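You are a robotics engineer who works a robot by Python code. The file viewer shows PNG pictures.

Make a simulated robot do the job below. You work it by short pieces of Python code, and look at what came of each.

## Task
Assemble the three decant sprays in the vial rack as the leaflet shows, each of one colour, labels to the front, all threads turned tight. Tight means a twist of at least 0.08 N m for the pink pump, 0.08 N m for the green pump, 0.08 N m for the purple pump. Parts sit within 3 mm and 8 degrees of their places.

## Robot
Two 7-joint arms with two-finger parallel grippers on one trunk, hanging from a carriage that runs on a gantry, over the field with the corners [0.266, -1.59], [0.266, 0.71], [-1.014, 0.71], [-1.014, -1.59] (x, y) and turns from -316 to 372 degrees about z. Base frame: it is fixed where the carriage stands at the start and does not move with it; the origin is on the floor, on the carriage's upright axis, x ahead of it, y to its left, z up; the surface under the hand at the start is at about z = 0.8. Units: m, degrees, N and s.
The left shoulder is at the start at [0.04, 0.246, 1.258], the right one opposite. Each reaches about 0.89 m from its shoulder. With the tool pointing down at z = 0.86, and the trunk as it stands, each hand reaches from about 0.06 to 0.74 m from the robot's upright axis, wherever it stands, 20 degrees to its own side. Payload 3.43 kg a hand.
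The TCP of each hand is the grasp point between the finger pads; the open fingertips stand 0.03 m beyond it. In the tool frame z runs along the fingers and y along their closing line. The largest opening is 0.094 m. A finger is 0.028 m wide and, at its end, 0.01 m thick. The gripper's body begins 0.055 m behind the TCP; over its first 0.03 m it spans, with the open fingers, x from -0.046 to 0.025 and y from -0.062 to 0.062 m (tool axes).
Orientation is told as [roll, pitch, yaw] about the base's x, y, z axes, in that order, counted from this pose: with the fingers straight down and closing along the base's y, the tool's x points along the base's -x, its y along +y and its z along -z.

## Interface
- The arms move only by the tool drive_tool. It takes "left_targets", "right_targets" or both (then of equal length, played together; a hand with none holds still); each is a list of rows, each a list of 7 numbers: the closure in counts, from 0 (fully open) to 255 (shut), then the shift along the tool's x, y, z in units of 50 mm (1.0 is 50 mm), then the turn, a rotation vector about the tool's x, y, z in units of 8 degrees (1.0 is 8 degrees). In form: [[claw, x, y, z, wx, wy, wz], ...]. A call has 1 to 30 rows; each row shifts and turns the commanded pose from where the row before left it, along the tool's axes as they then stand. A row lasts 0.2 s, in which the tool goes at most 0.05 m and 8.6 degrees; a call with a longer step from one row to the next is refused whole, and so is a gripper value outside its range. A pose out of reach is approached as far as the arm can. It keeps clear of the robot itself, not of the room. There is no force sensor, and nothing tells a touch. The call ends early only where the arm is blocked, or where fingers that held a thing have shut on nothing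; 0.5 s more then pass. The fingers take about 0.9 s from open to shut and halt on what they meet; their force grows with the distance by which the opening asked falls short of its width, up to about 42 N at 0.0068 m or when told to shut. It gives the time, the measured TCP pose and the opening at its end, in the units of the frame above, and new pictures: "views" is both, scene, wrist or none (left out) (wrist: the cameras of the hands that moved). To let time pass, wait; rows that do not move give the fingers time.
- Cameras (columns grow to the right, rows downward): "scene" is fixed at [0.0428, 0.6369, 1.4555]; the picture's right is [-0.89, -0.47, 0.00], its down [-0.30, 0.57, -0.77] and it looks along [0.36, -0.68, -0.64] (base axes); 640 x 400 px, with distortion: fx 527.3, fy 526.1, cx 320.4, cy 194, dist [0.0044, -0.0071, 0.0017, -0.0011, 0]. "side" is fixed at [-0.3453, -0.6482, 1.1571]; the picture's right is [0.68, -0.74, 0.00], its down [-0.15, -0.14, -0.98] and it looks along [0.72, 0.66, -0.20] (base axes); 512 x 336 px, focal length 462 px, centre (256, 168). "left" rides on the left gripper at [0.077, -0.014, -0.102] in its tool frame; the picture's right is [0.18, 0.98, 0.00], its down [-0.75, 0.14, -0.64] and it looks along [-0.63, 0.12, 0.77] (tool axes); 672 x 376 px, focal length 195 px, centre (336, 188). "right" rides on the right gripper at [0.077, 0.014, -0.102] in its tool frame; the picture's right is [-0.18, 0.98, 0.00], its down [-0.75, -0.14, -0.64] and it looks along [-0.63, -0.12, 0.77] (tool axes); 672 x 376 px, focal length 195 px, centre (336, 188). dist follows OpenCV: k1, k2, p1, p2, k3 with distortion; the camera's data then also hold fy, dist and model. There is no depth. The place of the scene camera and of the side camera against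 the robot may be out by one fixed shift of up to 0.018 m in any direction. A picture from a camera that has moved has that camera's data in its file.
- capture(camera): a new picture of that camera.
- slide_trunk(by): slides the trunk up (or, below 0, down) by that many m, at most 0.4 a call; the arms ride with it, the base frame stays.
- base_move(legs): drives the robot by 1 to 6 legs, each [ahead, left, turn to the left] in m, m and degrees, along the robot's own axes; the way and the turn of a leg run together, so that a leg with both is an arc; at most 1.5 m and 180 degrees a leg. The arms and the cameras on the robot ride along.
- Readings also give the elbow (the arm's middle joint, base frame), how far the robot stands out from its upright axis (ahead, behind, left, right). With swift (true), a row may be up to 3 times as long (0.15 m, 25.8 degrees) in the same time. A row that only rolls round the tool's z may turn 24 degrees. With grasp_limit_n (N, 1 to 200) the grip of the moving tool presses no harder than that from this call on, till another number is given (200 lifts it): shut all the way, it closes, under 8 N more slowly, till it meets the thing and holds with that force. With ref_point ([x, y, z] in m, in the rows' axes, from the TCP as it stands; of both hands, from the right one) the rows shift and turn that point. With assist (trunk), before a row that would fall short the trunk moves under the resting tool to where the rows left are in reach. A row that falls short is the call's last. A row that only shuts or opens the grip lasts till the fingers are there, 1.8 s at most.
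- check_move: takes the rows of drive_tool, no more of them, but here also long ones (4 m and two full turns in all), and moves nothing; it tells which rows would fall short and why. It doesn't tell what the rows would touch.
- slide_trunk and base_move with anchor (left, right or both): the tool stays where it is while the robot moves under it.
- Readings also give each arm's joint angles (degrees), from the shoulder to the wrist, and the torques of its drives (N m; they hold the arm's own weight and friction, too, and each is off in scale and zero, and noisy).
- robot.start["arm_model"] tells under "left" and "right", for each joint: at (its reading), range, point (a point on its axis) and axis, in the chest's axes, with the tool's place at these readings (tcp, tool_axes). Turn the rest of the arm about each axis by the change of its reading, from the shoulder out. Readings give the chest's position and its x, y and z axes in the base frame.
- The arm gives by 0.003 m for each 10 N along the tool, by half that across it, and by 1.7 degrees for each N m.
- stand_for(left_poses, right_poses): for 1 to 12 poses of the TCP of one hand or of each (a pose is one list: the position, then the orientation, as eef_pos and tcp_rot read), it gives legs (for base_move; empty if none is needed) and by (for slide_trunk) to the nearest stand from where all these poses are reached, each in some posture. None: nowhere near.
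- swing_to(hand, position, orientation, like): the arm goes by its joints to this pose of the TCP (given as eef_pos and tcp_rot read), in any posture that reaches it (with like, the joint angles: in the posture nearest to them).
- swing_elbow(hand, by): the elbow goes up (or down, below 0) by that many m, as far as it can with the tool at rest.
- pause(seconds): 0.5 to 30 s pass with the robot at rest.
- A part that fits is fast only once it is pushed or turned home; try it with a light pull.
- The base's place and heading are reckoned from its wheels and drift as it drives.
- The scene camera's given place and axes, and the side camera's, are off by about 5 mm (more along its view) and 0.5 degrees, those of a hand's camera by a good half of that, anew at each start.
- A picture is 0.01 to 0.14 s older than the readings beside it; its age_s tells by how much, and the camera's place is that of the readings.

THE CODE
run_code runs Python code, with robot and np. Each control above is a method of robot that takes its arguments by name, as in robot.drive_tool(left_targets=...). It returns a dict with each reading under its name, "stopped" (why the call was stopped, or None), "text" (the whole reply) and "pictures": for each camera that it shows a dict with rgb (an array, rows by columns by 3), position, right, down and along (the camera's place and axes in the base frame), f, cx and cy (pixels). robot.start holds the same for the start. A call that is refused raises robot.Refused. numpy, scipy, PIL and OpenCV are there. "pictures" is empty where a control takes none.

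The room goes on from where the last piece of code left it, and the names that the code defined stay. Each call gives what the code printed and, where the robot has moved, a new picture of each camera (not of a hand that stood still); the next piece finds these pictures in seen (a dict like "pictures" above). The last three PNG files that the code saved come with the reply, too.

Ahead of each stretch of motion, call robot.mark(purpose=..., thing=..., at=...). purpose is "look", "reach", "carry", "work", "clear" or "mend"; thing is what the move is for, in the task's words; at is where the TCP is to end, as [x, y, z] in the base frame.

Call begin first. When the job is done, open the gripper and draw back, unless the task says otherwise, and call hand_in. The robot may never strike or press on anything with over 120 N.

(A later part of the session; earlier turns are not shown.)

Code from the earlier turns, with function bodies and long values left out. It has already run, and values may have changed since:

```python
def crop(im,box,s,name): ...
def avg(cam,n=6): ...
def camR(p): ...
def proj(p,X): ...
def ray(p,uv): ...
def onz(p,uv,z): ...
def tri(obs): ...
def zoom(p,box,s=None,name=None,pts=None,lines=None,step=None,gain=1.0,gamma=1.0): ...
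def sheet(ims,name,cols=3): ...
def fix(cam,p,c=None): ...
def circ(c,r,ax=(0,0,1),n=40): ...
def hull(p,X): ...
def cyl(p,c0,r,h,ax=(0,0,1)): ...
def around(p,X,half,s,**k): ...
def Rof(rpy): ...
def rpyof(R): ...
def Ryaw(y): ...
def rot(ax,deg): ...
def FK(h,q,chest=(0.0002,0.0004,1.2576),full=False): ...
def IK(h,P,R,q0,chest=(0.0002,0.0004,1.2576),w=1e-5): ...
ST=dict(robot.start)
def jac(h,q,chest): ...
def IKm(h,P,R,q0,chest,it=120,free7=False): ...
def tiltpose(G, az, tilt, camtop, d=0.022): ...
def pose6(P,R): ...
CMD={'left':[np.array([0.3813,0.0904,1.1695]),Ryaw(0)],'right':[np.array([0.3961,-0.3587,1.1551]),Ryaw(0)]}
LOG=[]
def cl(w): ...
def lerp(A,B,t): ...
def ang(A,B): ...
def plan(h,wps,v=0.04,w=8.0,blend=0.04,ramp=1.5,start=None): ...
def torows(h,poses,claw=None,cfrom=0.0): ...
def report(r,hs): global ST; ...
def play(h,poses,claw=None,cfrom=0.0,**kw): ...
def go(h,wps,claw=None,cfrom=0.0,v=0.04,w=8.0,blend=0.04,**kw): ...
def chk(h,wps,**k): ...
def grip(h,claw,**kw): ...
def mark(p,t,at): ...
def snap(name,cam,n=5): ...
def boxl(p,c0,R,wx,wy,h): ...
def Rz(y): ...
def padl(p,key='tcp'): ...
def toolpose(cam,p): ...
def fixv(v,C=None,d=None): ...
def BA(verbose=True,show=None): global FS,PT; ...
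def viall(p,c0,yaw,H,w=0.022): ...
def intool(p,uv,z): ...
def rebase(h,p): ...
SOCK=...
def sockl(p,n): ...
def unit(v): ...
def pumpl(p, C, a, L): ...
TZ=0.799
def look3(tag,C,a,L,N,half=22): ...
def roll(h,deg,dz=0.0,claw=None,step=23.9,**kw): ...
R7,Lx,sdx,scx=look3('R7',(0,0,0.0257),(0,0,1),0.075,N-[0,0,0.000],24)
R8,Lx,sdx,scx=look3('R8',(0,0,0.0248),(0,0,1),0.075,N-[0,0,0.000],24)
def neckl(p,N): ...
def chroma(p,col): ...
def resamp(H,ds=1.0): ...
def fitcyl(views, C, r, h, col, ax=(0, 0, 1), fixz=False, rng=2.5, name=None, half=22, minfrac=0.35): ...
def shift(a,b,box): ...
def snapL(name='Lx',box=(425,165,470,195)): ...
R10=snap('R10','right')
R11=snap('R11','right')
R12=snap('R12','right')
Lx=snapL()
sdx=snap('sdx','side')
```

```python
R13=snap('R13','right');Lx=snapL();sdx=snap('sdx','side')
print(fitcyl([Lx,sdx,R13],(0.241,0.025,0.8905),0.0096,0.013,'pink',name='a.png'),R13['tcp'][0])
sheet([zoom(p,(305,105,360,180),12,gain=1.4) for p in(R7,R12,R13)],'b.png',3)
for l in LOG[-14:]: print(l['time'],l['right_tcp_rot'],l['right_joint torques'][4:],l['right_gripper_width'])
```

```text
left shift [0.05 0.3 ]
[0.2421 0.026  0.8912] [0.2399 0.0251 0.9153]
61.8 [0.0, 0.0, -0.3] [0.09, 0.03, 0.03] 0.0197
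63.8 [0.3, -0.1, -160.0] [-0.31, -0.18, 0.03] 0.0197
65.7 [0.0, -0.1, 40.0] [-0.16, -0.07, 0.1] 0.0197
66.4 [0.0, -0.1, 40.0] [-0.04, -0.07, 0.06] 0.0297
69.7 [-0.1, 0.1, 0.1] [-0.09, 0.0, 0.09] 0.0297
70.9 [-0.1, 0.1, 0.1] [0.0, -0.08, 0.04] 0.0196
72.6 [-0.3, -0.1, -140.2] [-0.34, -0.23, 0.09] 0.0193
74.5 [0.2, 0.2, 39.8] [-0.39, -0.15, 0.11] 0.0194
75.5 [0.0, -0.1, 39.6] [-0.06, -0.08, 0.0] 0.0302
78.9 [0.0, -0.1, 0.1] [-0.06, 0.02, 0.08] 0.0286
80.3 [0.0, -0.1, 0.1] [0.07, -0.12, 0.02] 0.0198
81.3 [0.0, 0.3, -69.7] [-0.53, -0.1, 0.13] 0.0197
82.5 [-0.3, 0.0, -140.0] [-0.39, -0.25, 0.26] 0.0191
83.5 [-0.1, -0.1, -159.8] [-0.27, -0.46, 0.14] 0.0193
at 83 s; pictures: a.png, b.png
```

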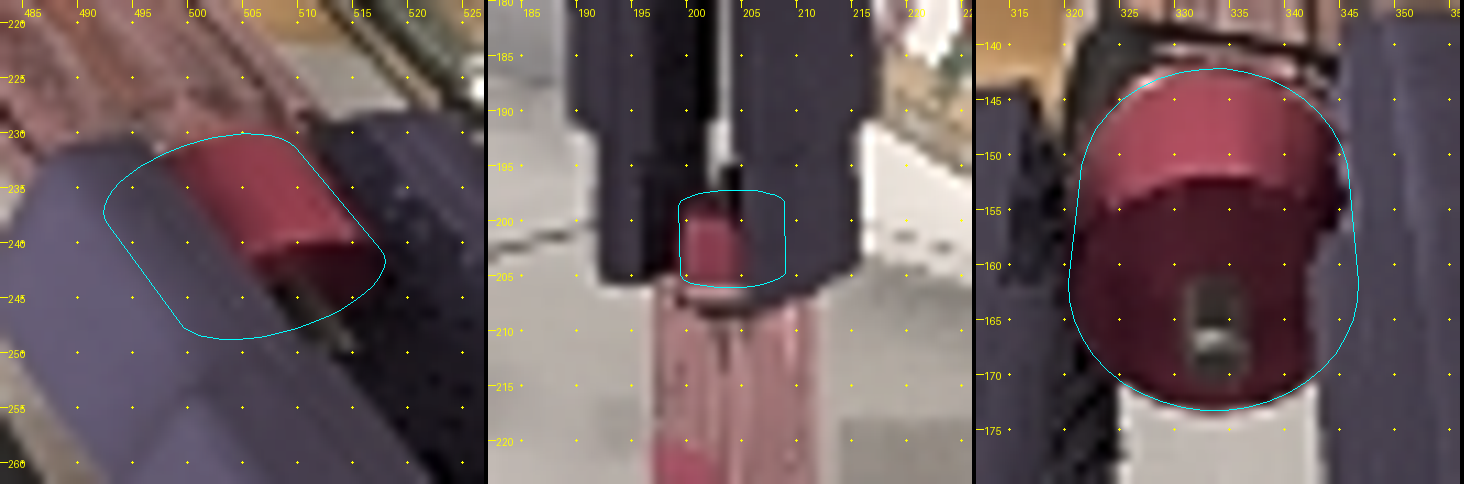

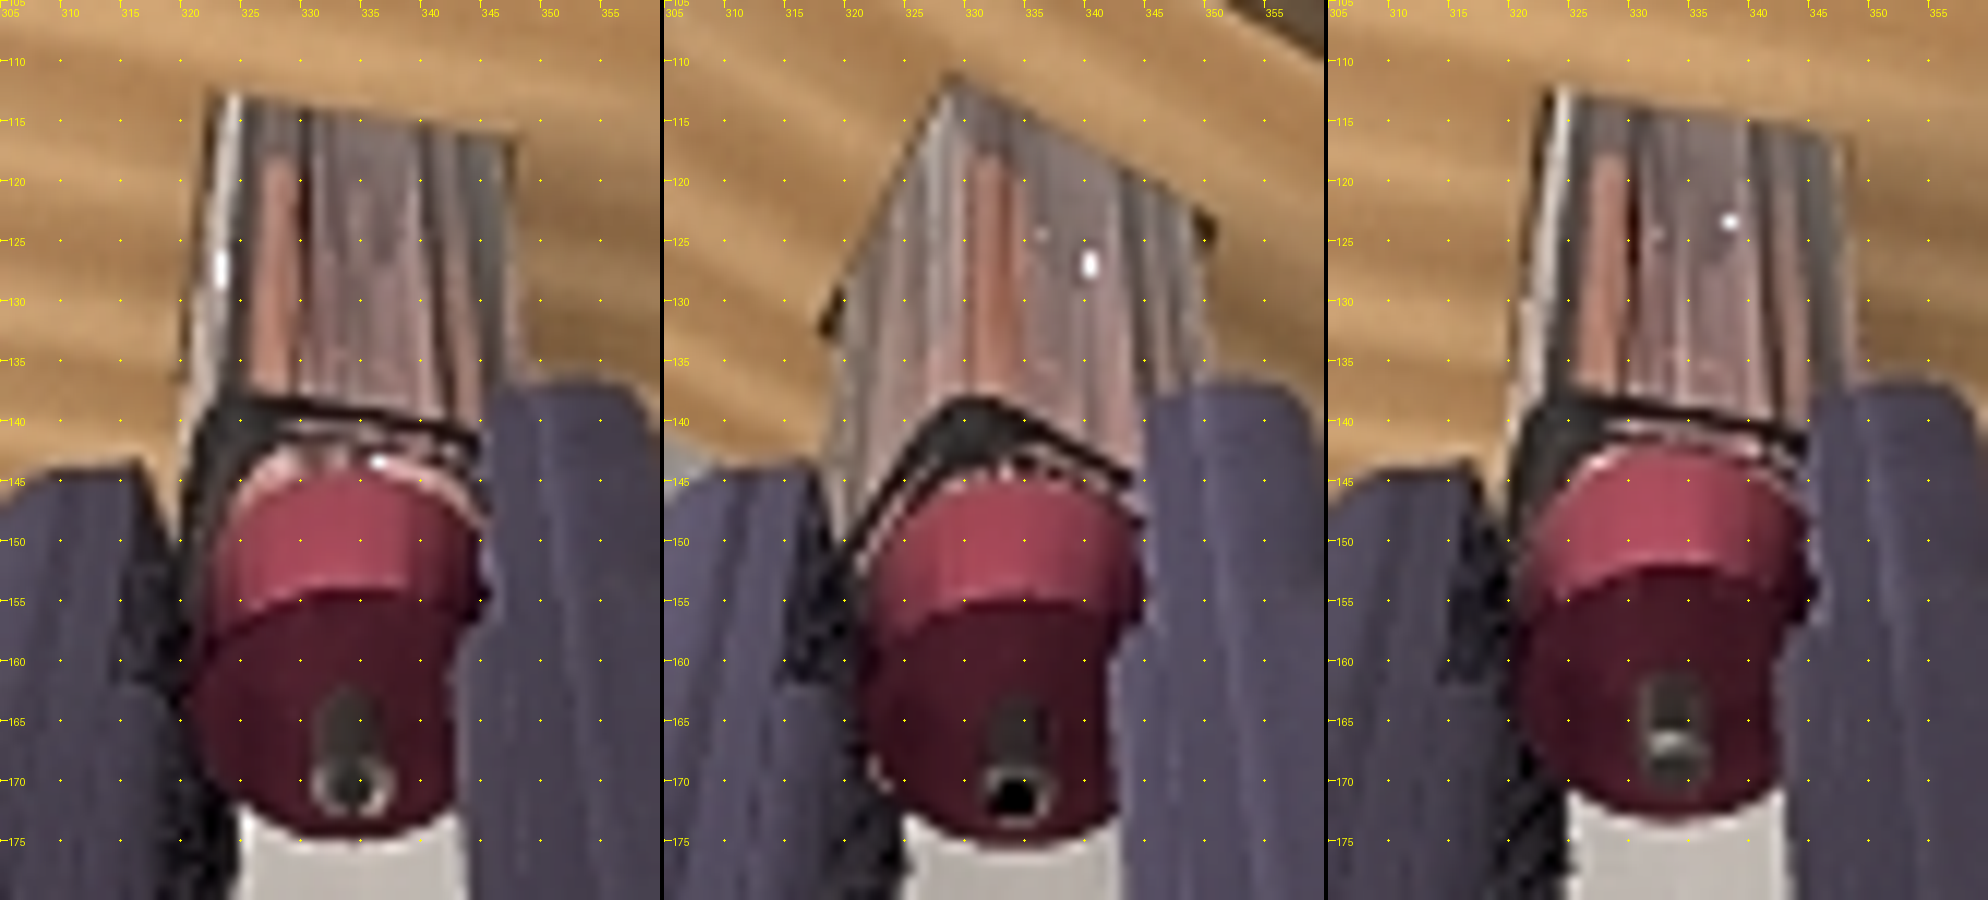

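```python
def boxpts(lo,hi,ds=0.004):
    g=[np.linspace(a,b,max(2,int((b-a)/ds)+1)) for a,b in zip(lo,hi)];X=np.stack(np.meshgrid(*g),-1).reshape(-1,3)
    return X[(np.isclose(X,lo)|np.isclose(X,hi)).any(1)]
def colp(c,r,z0,z1): return boxpts((c[0]-r,c[1]-r,z0),(c[0]+r,c[1]+r,z1))
SCN={'rack':boxpts((0.2135,-0.16,0.799),(0.2695,0.0615,0.828)),'stand':boxpts((0.348,-0.363,0.799),(0.385,-0.207,0.8785)),
'pinkv':np.r_[colp(SOCK['pink'],0.0115,0.828,0.8835),colp(SOCK['pink'],0.008,0.88,0.905)],'greenv':np.r_[colp(SOCK['green'],0.0115,0.828,0.857),colp(SOCK['green'],0.006,0.85,0.866)],'purplev':np.r_[colp(SOCK['purple'],0.0115,0.828,0.8703),colp(SOCK['purple'],0.006,0.87,0.8793)],
'pinkcap':colp(PT['pinkcap'],0.011,0.8,0.832),'greencap':colp(PT['greencap'],0.011,0.8,0.832),'purplecap':colp(PT['purplecap'],0.011,0.8,0.832),
'pinkhead':colp(PT['pinkhead'],0.006,0.8,0.81),'greenhead':colp(PT['greenhead'],0.006,0.8,0.81),'purplehead':colp(PT['purplehead'],0.006,0.8,0.81),
'leaf':np.array([PT['leafBR']+(PT['leafBL']-PT['leafBR'])*a+(PT['leafTR']-PT['leafBR'])*b for a in np.linspace(0,1,60) for b in np.linspace(0,1,50)])}
def gboxes(h,w):
    s=1 if h=='right' else -1
    B={'body':((-0.028,-0.066,-0.125),(0.028,0.066,-0.055)),'bulge':((-0.048,-0.02,-0.11),(-0.028,0.02,-0.055)),'cam':((0.06,s*0.014-0.025,-0.14),(0.11,s*0.014+0.025,-0.085)),'wrist':((-0.045,-0.045,-0.26),(0.045,0.045,-0.125))}
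    for k,sg in(('+',1),('-',-1)):
        y=sorted([sg*w/2,sg*(w/2+0.011)]);B['tip'+k]=((-0.014,y[0],0.005),(0.014,y[1],0.03))
        y=sorted([sg*(w/2-0.003),sg*(w/2+0.018)]);B['fing'+k]=((-0.015,y[0],-0.055),(0.015,y[1],0.007))
    return B
def clearance(h,poses,w,thr=0.03):
    out={}
    for i,(P,R) in enumerate(poses):
        for b,(lo,hi) in gboxes(h,w).items():
            lo=np.array(lo);hi=np.array(hi)
            z=P[2]+np.minimum(R[2]*lo,R[2]*hi).sum()-TZ
            if z<out.get('table',(9,))[0]: out['table']=(z,b,i)
            for n,X in SCN.items():
                Y=(X-P)@R;d=np.linalg.norm(np.maximum(0,np.maximum(lo-Y,Y-hi)),axis=1).min()
                if d<out.get(n,(9,))[0]: out[n]=(d,b,i)
    print(len(poses),'rows; clearance mm',{n:(round(float(d)*1000,1),b,i) for n,(d,b,i) in out.items() if d<thr})
CIN=np.array([-0.0077,0,0.0245]);AIN=unit([1,0,1])
def held(C,az,tilt,camtop,cin=None):
    R=tiltpose(C,az,tilt,camtop)[1];return np.array(C)-R@(CIN if cin is None else cin),R
def back(PR_,d): return PR_[0]-PR_[1][:,2]*d,PR_[1]
def simq(h,poses,q=None):
    q=np.array(ST[h+'_joint angles'] if q is None else q);ms=[]
    for P,R in poses: q,e,m=IKm(h,P,R,q,np.array(ST['chest position']),9);ms.append(round(m))
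    print('q',q.round(0),'margins',ms);return q
rebase('right',R13)
a=unit(PT['gtip']-PT['gcollar']);azg=np.degrees(np.arctan2(-a[1],-a[0]));print(azg,PT['gcollar'])
PG=held(PT['gcollar'],azg,45,True)
wp=[(CMD['right'][0]+[0,0,0.05],CMD['right'][1]),back(PG,0.075),back(PG,0.02)]
ps=plan('right',wp,v=0.03,ramp=2.5,blend=0.025);clearance('right',ps+[PG],0.028);q=simq('right',ps)
chk('right',wp+[PG])
IG=held(PT['neckG']+[0,0,0.049+0.006],315,45,False);IG2=held(PT['neckG']+[0,0,0.007],315,45,False)
wp2=[(PG[0]+[-0.005,0,0.06],PG[1]),(IG[0]+[0,0,0.03],IG[1]),IG,IG2]
ps2=plan('right',wp2,v=0.03,ramp=2.5,blend=0.02,start=PG);clearance('right',ps2,0.0195);q=simq('right',ps2,q)
print(np.array([P+R@(CIN+AIN*0.049) for P,R in ps2]).round(3))
```

```text
-120.12351098585765 [ 0.1796 -0.067   0.8084]
13 rows; clearance mm {'table': (1.1, 'tip+', 12), 'rack': (2.7, 'tip+', 12), 'pinkv': (3.7, 'tip-', 0), 'greenv': (21.0, 'tip+', 12), 'purplev': (16.9, 'body', 12)}
q [  57.   26. -164.  117.   61.  -35. -137.] margins [16, 17, 20, 17, 13, 10, -18, -36, -37, -32, -24, -17]
11 every row is in reach
22 rows; clearance mm {'table': (9.9, 'tip+', 0), 'rack': (7.3, 'tip+', 0), 'stand': (10.6, 'cam', 21), 'greenv': (0.7, 'tip-', 21), 'purplev': (18.6, 'fing+', 21)}
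q [  60.   36. -106.  100.  -49.   15.   13.] margins [-9, -3, 5, 14, 12, 11, 11, 11, 12, 13, 15, 17, 19, 21, 23, 25, 27, 28, 30, 32, 34, 35]
[[ 0.203 -0.025  0.817]
 [ 0.202 -0.025  0.838]
 [ 0.203 -0.026  0.862]
 [ 0.21  -0.028  0.867]
 [ 0.216 -0.031  0.869]
 [ 0.221 -0.033  0.869]
 [ 0.226 -0.036  0.869]
 [ 0.229 -0.039  0.87 ]
 [ 0.233 -0.041  0.871]
 [ 0.235 -0.044  0.872]
 [ 0.237 -0.046  0.873]
 [ 0.239 -0.047  0.875]
 [ 0.24  -0.049  0.877]
 [ 0.24  -0.05   0.88 ]
 [ 0.24  -0.051  0.883]
 [ 0.241 -0.051  0.887]
 [ 0.241 -0.051  0.891]
 [ 0.241 -0.05   0.894]
 [ 0.241 -0.049  0.883]
 [ 0.241 -0.049  0.853]
 [ 0.241 -0.049  0.833]
 [ 0.241 -0.049  0.824]]
at 83 s; pictures: scene, side
```

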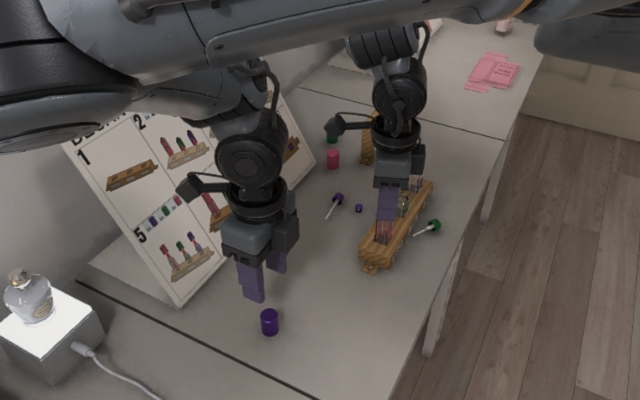

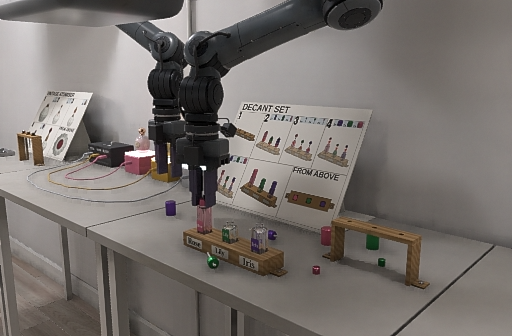

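```python
mark('clear','pink pump',wp[0][0])
grip('right',cl(0.030))
mark('reach','green pump',PG[0])
play('right',plan('right',wp,v=0.022,w=5,ramp=2.5,blend=0.025))
R14=snap('R14','right');p=R14;P,R=p['tcp'];print(P,R.T@(PT['gcollar']-P),R.T@a)
sheet([zoom(p,(285,75,385,185),9,gain=1.5,lines=l) for l in(None,pumpl(p,PT['gcollar'],a,0.049)+padl(p))],'a.png',2)
```

```text
right t 84.2 pos [0.2414 0.0246 0.9158] rot [-0.3, -0.2, -160.2] err mm [ 1.5 -0.5  0.5] deg [ 0.2  0.3 -0.2] w 0.0305 chest 1.3786
   q [74.6, 0.0, -115.2, 109.0, -70.6, -22.4, -1.4] tau [15.67, -1.16, 7.4, 2.07, -0.31, -0.2, 0.09]
right t 88.6 pos [ 0.1679 -0.09    0.8454] rot [-0.3, 44.9, -120.6] err mm [ 1.4 -0.5  0.1] deg [ 0.   0.2 -0.3] w 0.0299 chest 1.378
   q [37.9, 49.3, -131.5, 119.0, 36.8, -26.5, -149.9] tau [6.39, 5.54, 1.66, 7.33, 0.79, 0.54, 0.02]
[ 0.168  -0.0897  0.8452] [-0.008  -0.0014  0.044 ] [ 0.7104 -0.0031  0.7038]
at 89 s; pictures: scene, right, side, a.png
```

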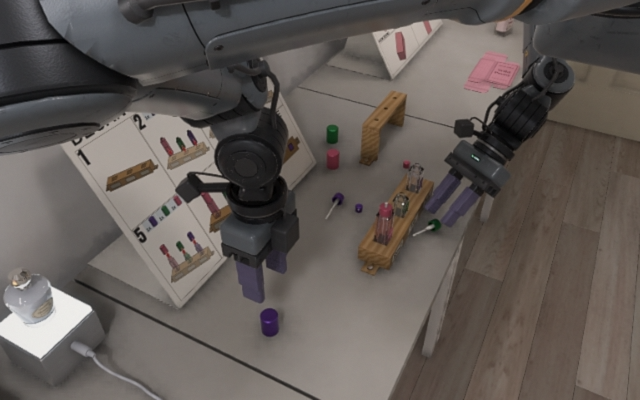

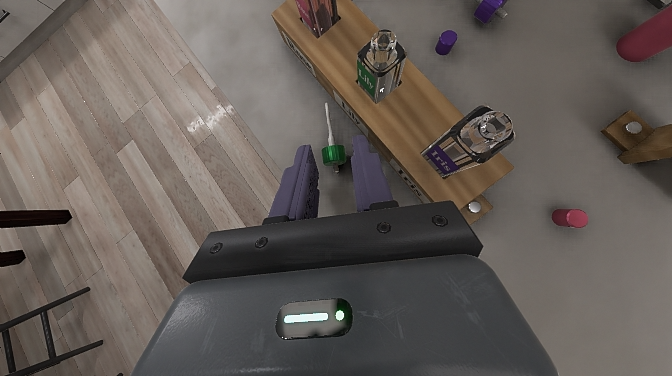

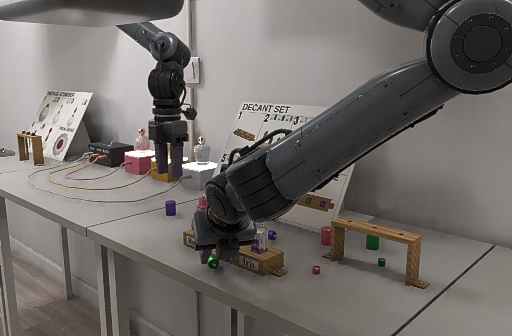

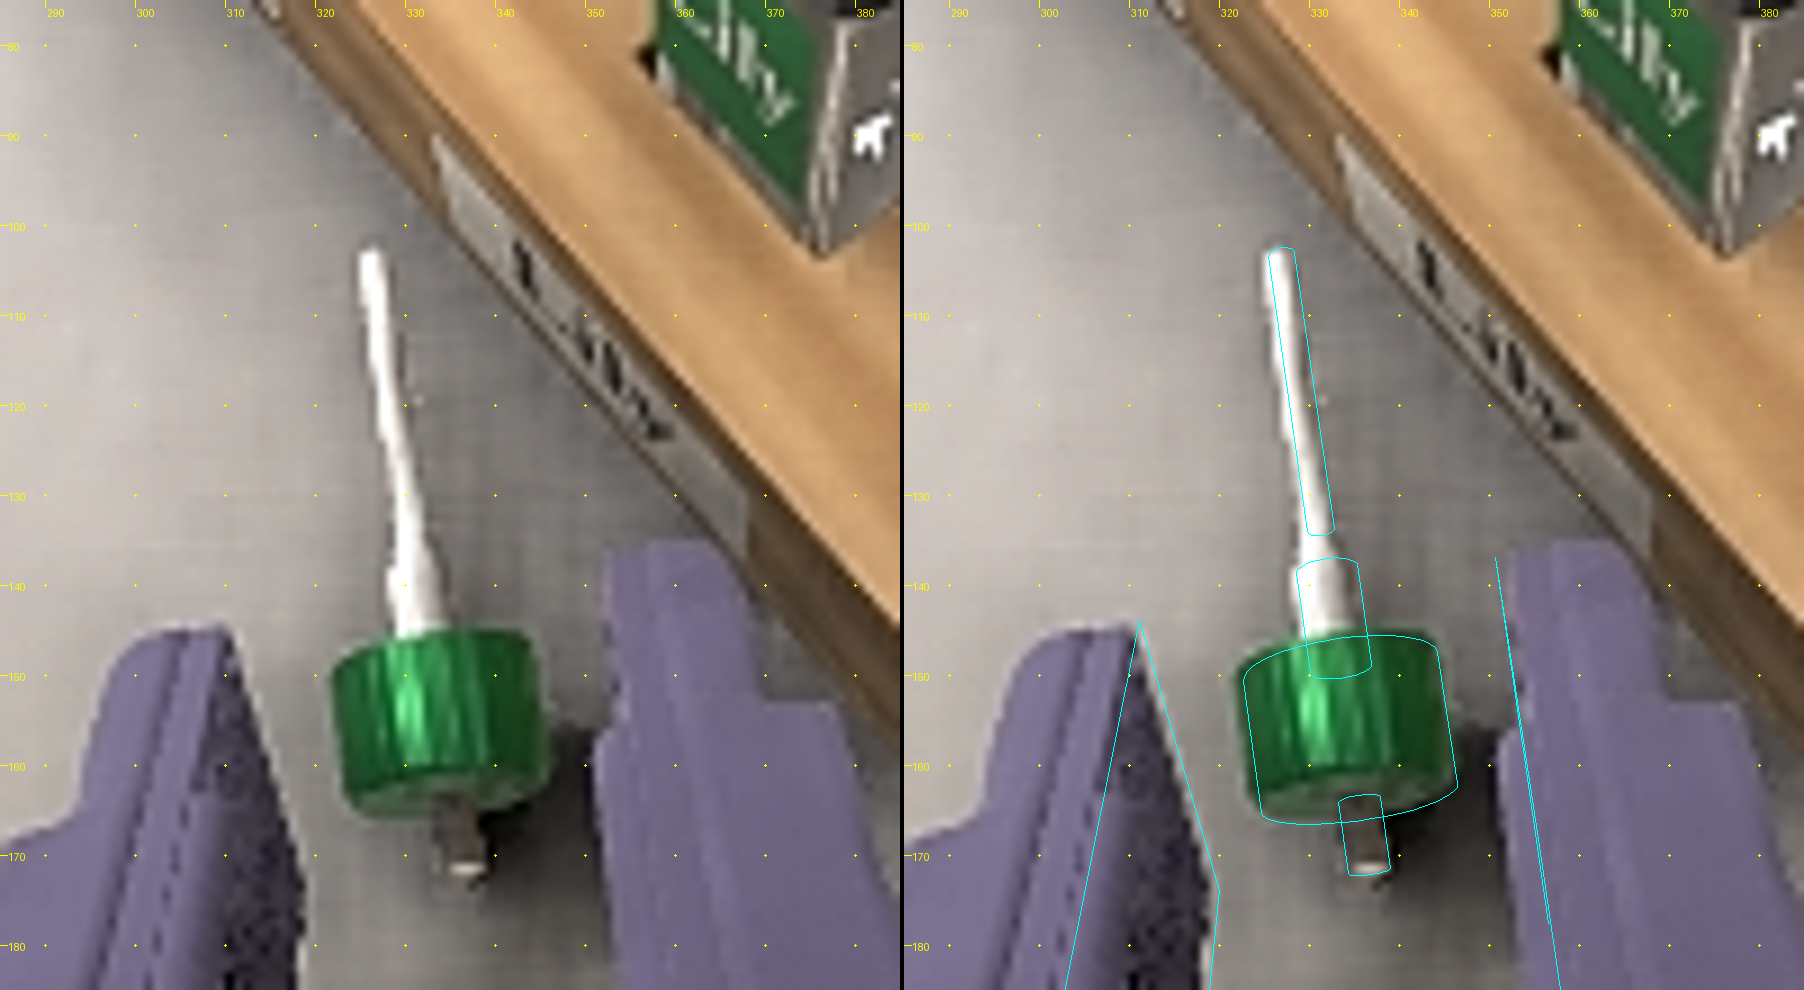

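```python
Cg=fitcyl([R14],PT['gcollar'],0.0096,0.013,'green',ax=a,fixz=True);print(Cg)
rebase('right',R14)
PG=held(Cg,azg+0.3,45,True,CIN+[0,0.0006,0])
go('right',[back(PG,0.013),PG],v=0.006,blend=0.003)
R15=snap('R15','right');P,R=R15['tcp'];c=R.T@(fitcyl([R15],PT['gcollar'],0.0096,0.013,'green',ax=a,fixz=True)-P);print(P,c)
if np.abs(c-CIN).max()<0.0018:
    grip('right',255,grasp_limit_n=25)
R16=snap('R16','right');p=R16;P,R=p['tcp']
sheet([zoom(p,(285,85,385,195),9,gain=1.5,lines=l) for l in(None,pumpl(p,P+R@CIN,R@AIN,0.049)+padl(p))],'a.png',2)
```

```text
[ 0.1796 -0.0664  0.8084]
right t 90.0 pos [ 0.1741 -0.0774  0.8322] rot [-0.4, 45.0, -119.9] err mm [ 1. -1.  1.] deg [0.1 0.2 0.2] w 0.0305 chest 1.3782
   q [34.5, 47.6, -126.4, 115.7, 33.4, -26.1, -149.2] tau [5.15, 4.99, 1.72, 6.79, 0.71, 0.52, 0.03]
[ 0.1735 -0.0775  0.831 ] [-0.0073  0.0008  0.0247]
right t 91.1 pos [ 0.1714 -0.0775  0.8314] rot [-0.4, 45.0, -119.9] err mm [-1.7 -1.1  0.2] deg [0.1 0.2 0.2] w 0.0198 chest 1.3781
   q [34.5, 47.7, -126.5, 115.7, 33.6, -26.0, -149.3] tau [5.57, 5.3, 2.09, 6.88, 0.81, 0.58, 0.07]
at 91 s; pictures: scene, right, side, a.png
```

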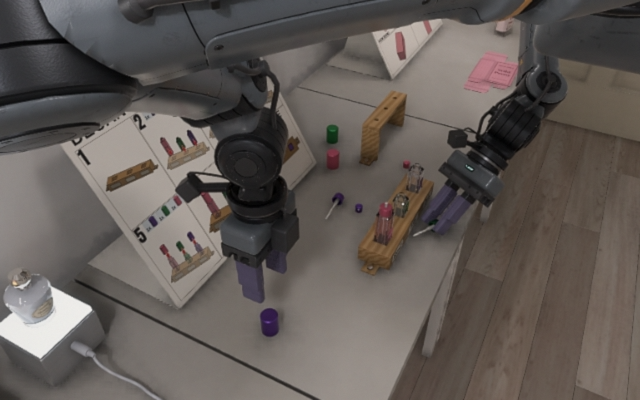

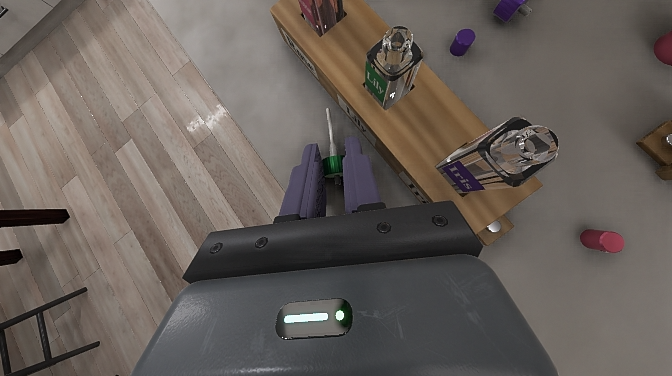

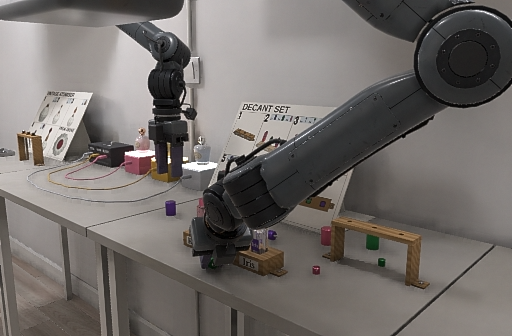

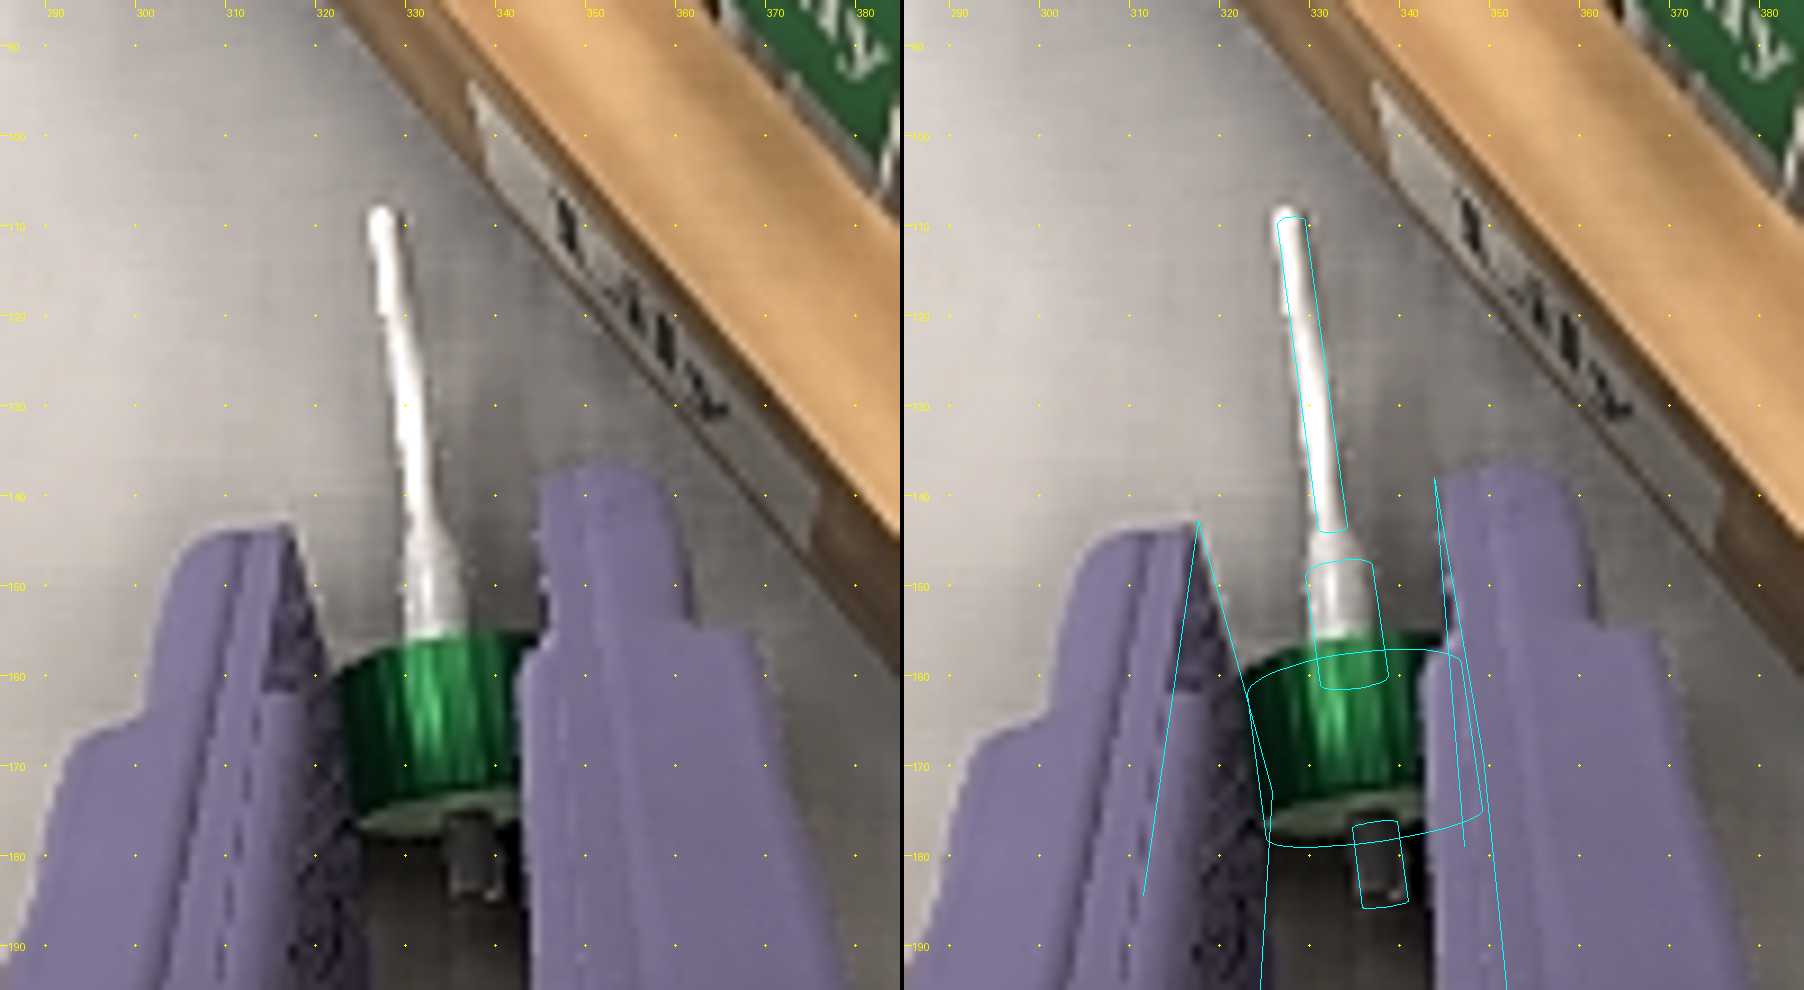

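```python
def planref(h,ref,wps,**k):
    P,R=CMD[h];ps=plan(h,wps,start=(P+R@ref,R),**k);return [(p-r@ref,r) for p,r in ps]
rebase('right',R16)
cin=np.array([-0.0069,-0.0002,0.0253]);tip=cin+AIN*0.049
P,R=CMD['right'];T0=P+R@tip;N=PT['neckG'];RI=tiltpose(N,319,45,False)[1]
ps=planref('right',tip,[(T0+[-0.008,-0.004,0.085],R),(N+[0,0,0.03],RI),(N+[0,0,0.005],RI)],v=0.025,w=7.5,ramp=3,blend=0.015)
clearance('right',ps,0.0198);simq('right',ps)
print(robot.check_move(right_targets=torows('right',ps))['text'])
mark('carry','green pump',N+[0,0,0.007]-RI@cin)
play('right',ps)
def look3(tag,C,a,L,N,half=22):
    p=snap(tag,'right');l=snapL();s=snap('sdx','side');c=snap('scx','scene');P,R=p['tcp'];Cw=P+R@np.array(C);aw=R@np.array(a)
    print('tcp',P,'collar',Cw,'tip',Cw+L*aw,'neck',N)
    ims=[]
    for k in (0,1):
        for q in (p,l,s,c):
            ims.append(around(q,N+[0,0,0.008],half,int(490/2/half),gain=1.3,lines=(pumpl(q,Cw,aw,L)+[proj(q,circ(N,0.0068))]) if k else None))
    sheet(ims,'a.png',4);return p,l,s,c
R17,Lx,sdx,scx=look3('R17',cin,AIN,0.049,N,24)
```

```text
23 rows; clearance mm {'table': (7.4, 'tip+', 0), 'rack': (9.5, 'tip+', 0), 'greenv': (25.8, 'tip+', 0), 'purplev': (22.3, 'body', 0)}
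q [  67.   37. -106.  106.  -53.   17.   16.] margins [20, 18, 16, 14, 11, 8, 7, 6, 6, 6, 7, 9, 10, 12, 15, 17, 20, 23, 27, 28, 29, 30, 31]
every row is in reach
right t 96.1 pos [ 0.2613 -0.0635  0.9325] rot [0.0, -44.8, 139.1] err mm [ 3.3  1.  -0.3] deg [-0.1 -0.2  0.1] w 0.0198 chest 1.3788
   q [59.6, 37.6, -96.3, 104.7, -60.4, 14.3, 12.9] tau [16.1, 1.42, 8.2, 4.14, 0.37, 0.6, 0.09]
left shift [-0.24  0.46]
tcp [ 0.2603 -0.0635  0.9315] collar [ 0.2433 -0.0485  0.9184] tip [ 0.2434 -0.0486  0.8694] neck [ 0.241  -0.0494  0.8658]
at 96 s; pictures: scene, right, side, a.png
```

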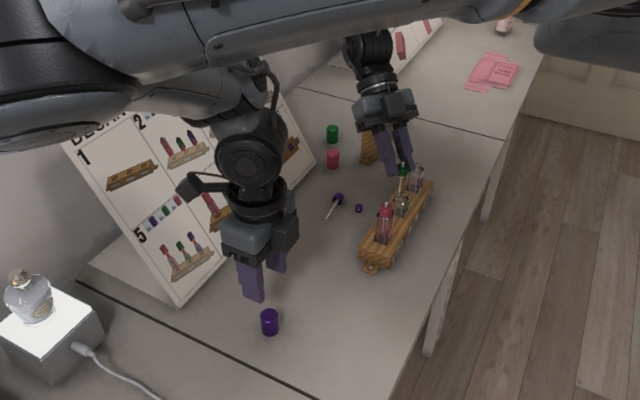

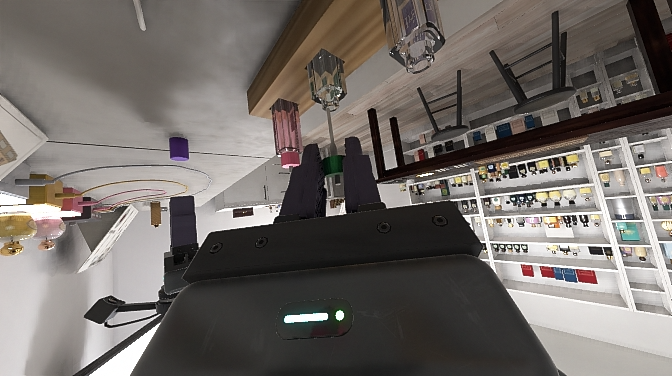

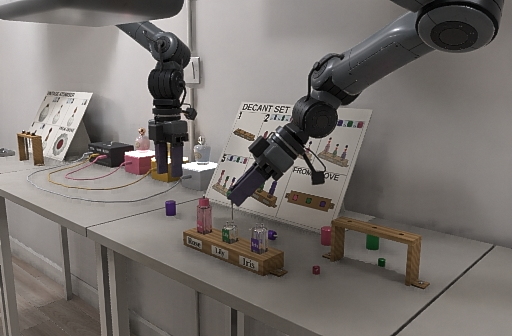

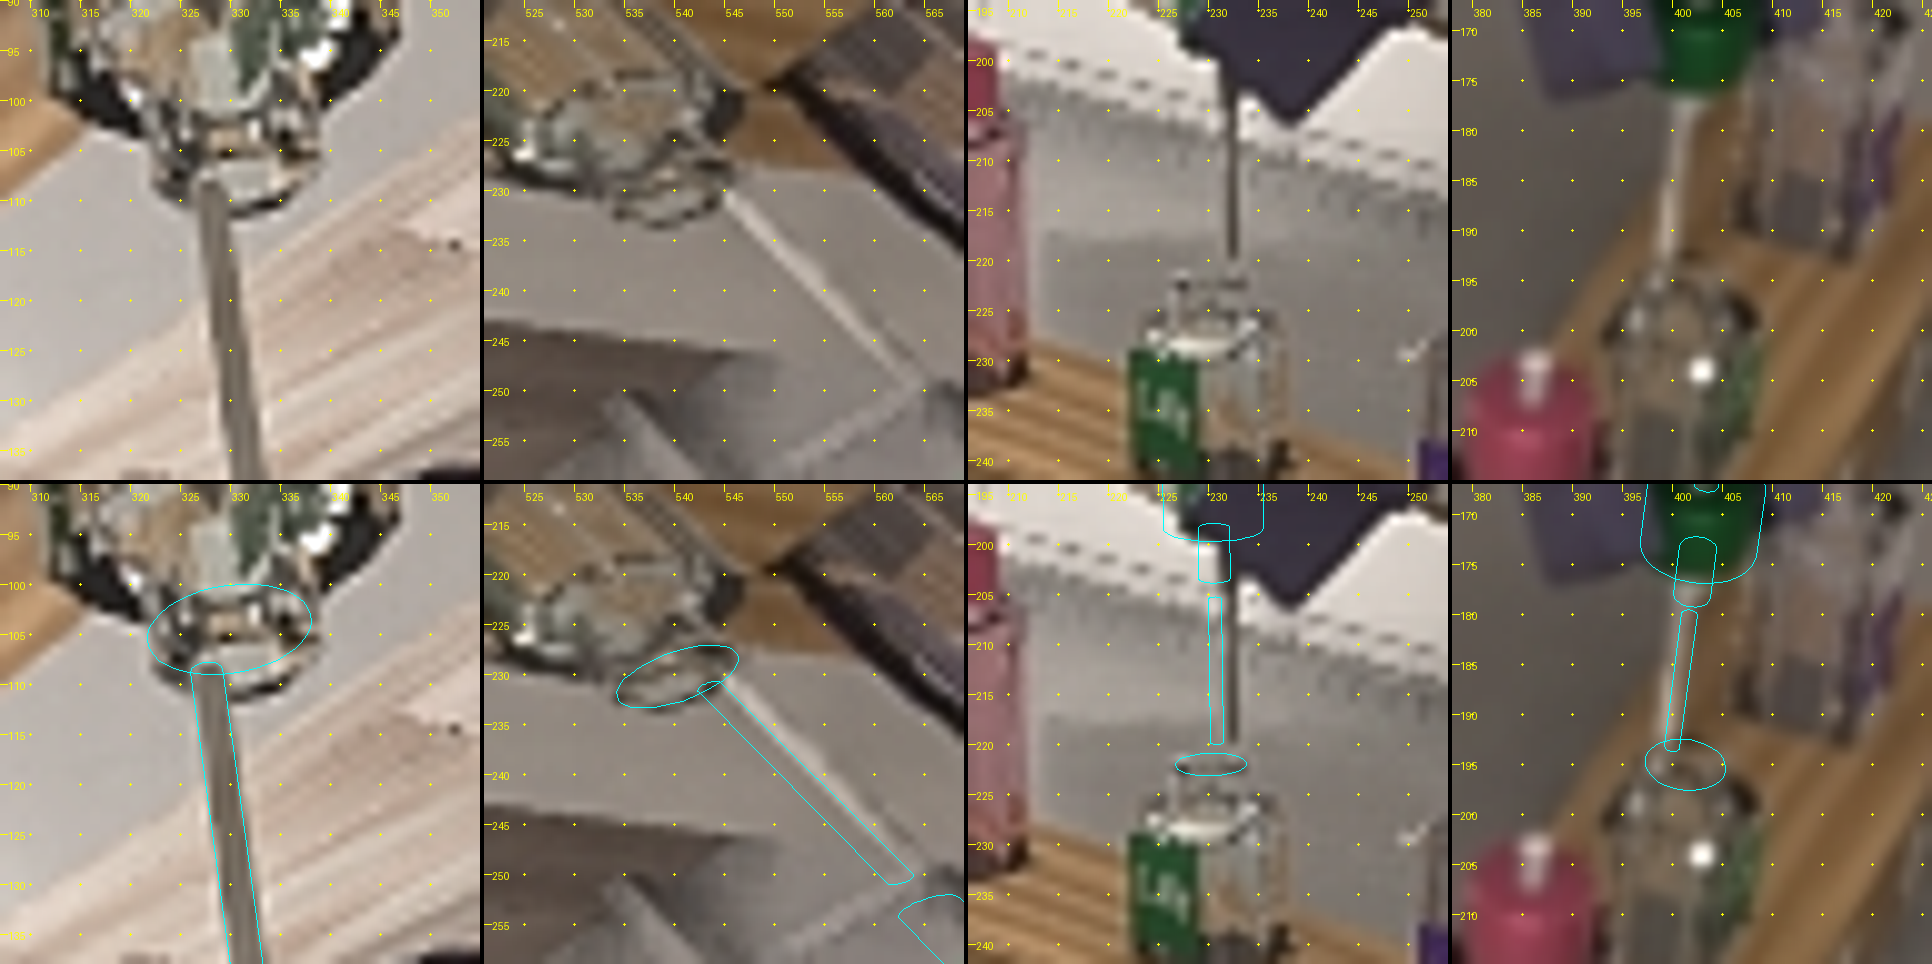

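```python
X,e=tri([(sdx,(232.4,220)),(scx,(398.9,193.7)),(Lx,(545.3,230.5))]);print(X,e,X-N)
def planeN(p,u1,u2): return unit(np.cross(ray(p,u1),ray(p,u2)))
A=np.array([planeN(sdx,(232.4,220),(232.2,206)),planeN(scx,(398.9,193.7),(401.0,179)),planeN(Lx,(545.3,230.5),(564.5,250)),planeN(R17,(327.6,108.3),(332,138))])
print(np.linalg.svd(A)[2][-1])
print('wrist cam neck',onz(R17,(330.3,106.8),N[2])-N, 'lateral',planeN(R17,(327.6,108.3),(332,138))@(onz(R17,(330.3,106.8),N[2])-R17['position']),planeN(R17,(327.6,108.3),(332,138)))
for p in(sdx,scx): p['tcp']=R17['tcp'];p['w']=R17['w']
C=X+[0,0,0.049]
sheet([around(p,C,22,14,gain=1.6,lines=pumpl(p,C,(0,0,-1),0.049)+padl(p)) for p in(sdx,scx)]+[around(R17,(0.241,0.025,0.885),22,14,gain=1.3,lines=pumpl(R17,(0.2413,0.0255,0.891),(0,0,-1),0.049)[:2])],'a.png',3)
```

```text
[ 0.2456 -0.0495  0.8685] [array([-0.4,  0.1]), array([ 0.1, -0.7]), array([-0.4, -0.6])] [ 0.0046 -0.      0.0028]
[-0.013  -0.0008  0.9999]
wrist cam neck [-0.0023  0.0023  0.    ] lateral -0.002424692064336697 [0.725  0.6887 0.0091]
at 96 s; pictures: a.png
```

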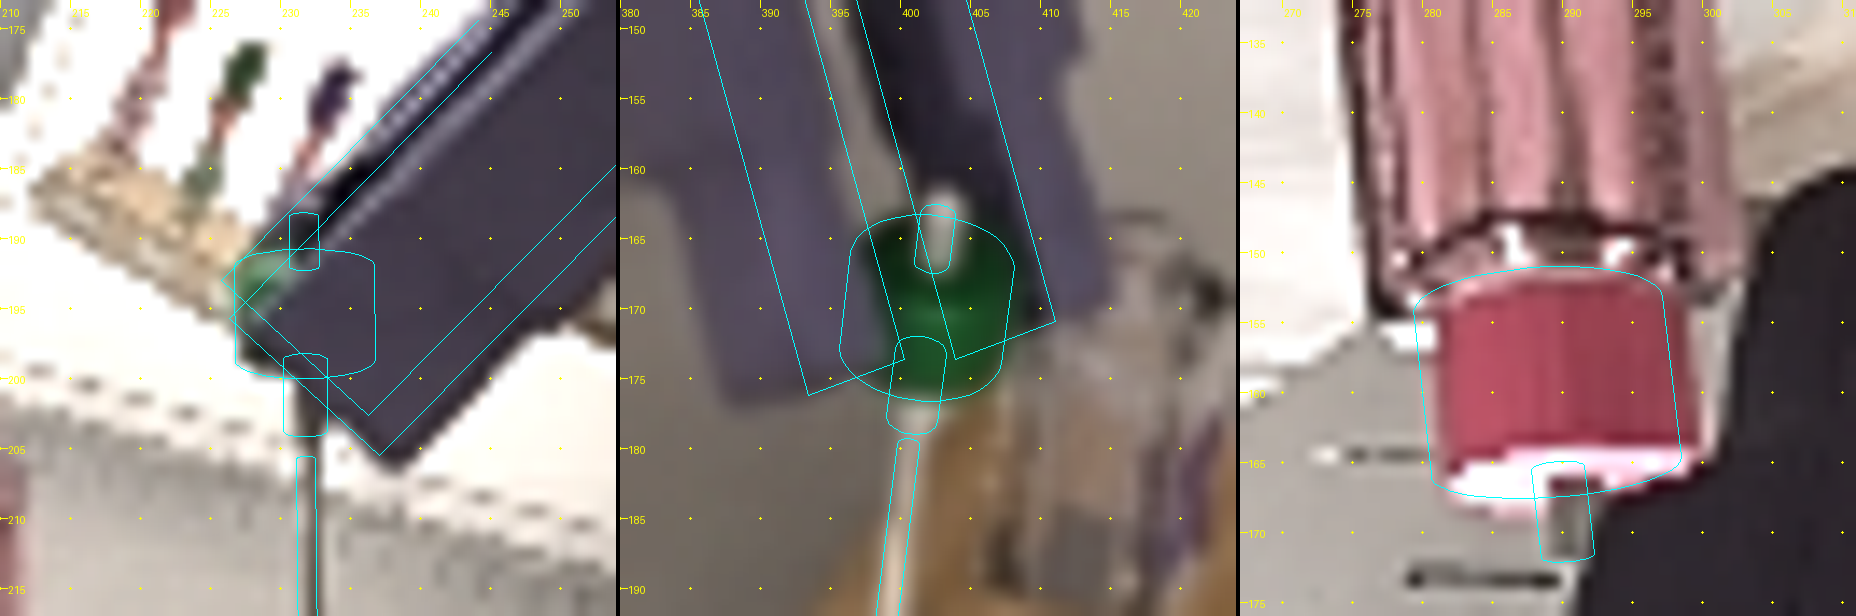

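```python
P,R=CMD['right']
go('right',[(P+[-0.0041,0.0007,0],R),(P+[-0.0038,0.0007,-0.0435],R)],v=0.007,blend=0.0015)
cin=np.array([-0.0064,-0.0002,0.0246])
R18,Lx,sdx,scx=look3('R18',cin,AIN,0.049,N,24)
print(fitcyl([R18,scx,Lx],N+[0,0,0.0085],0.0096,0.013,'green',name='b.png'))
```

```text
right t 97.9 pos [ 0.2565 -0.0628  0.8893] rot [-0.1, -44.8, 139.2] err mm [2.3 1.  0. ] deg [-0.1 -0.2  0.1] w 0.0198 chest 1.3788
   q [56.2, 35.2, -98.4, 98.5, -58.0, 13.3, 8.0] tau [15.64, 1.91, 7.67, 4.08, 0.26, 0.56, 0.02]
left shift [-0.27  0.41]
tcp [ 0.2555 -0.0625  0.8889] collar [ 0.2391 -0.0481  0.8759] tip [ 0.2393 -0.0482  0.8269] neck [ 0.241  -0.0494  0.8658]
[ 0.2399 -0.0493  0.8759]
at 98 s; pictures: scene, right, side, a.png, b.png
```

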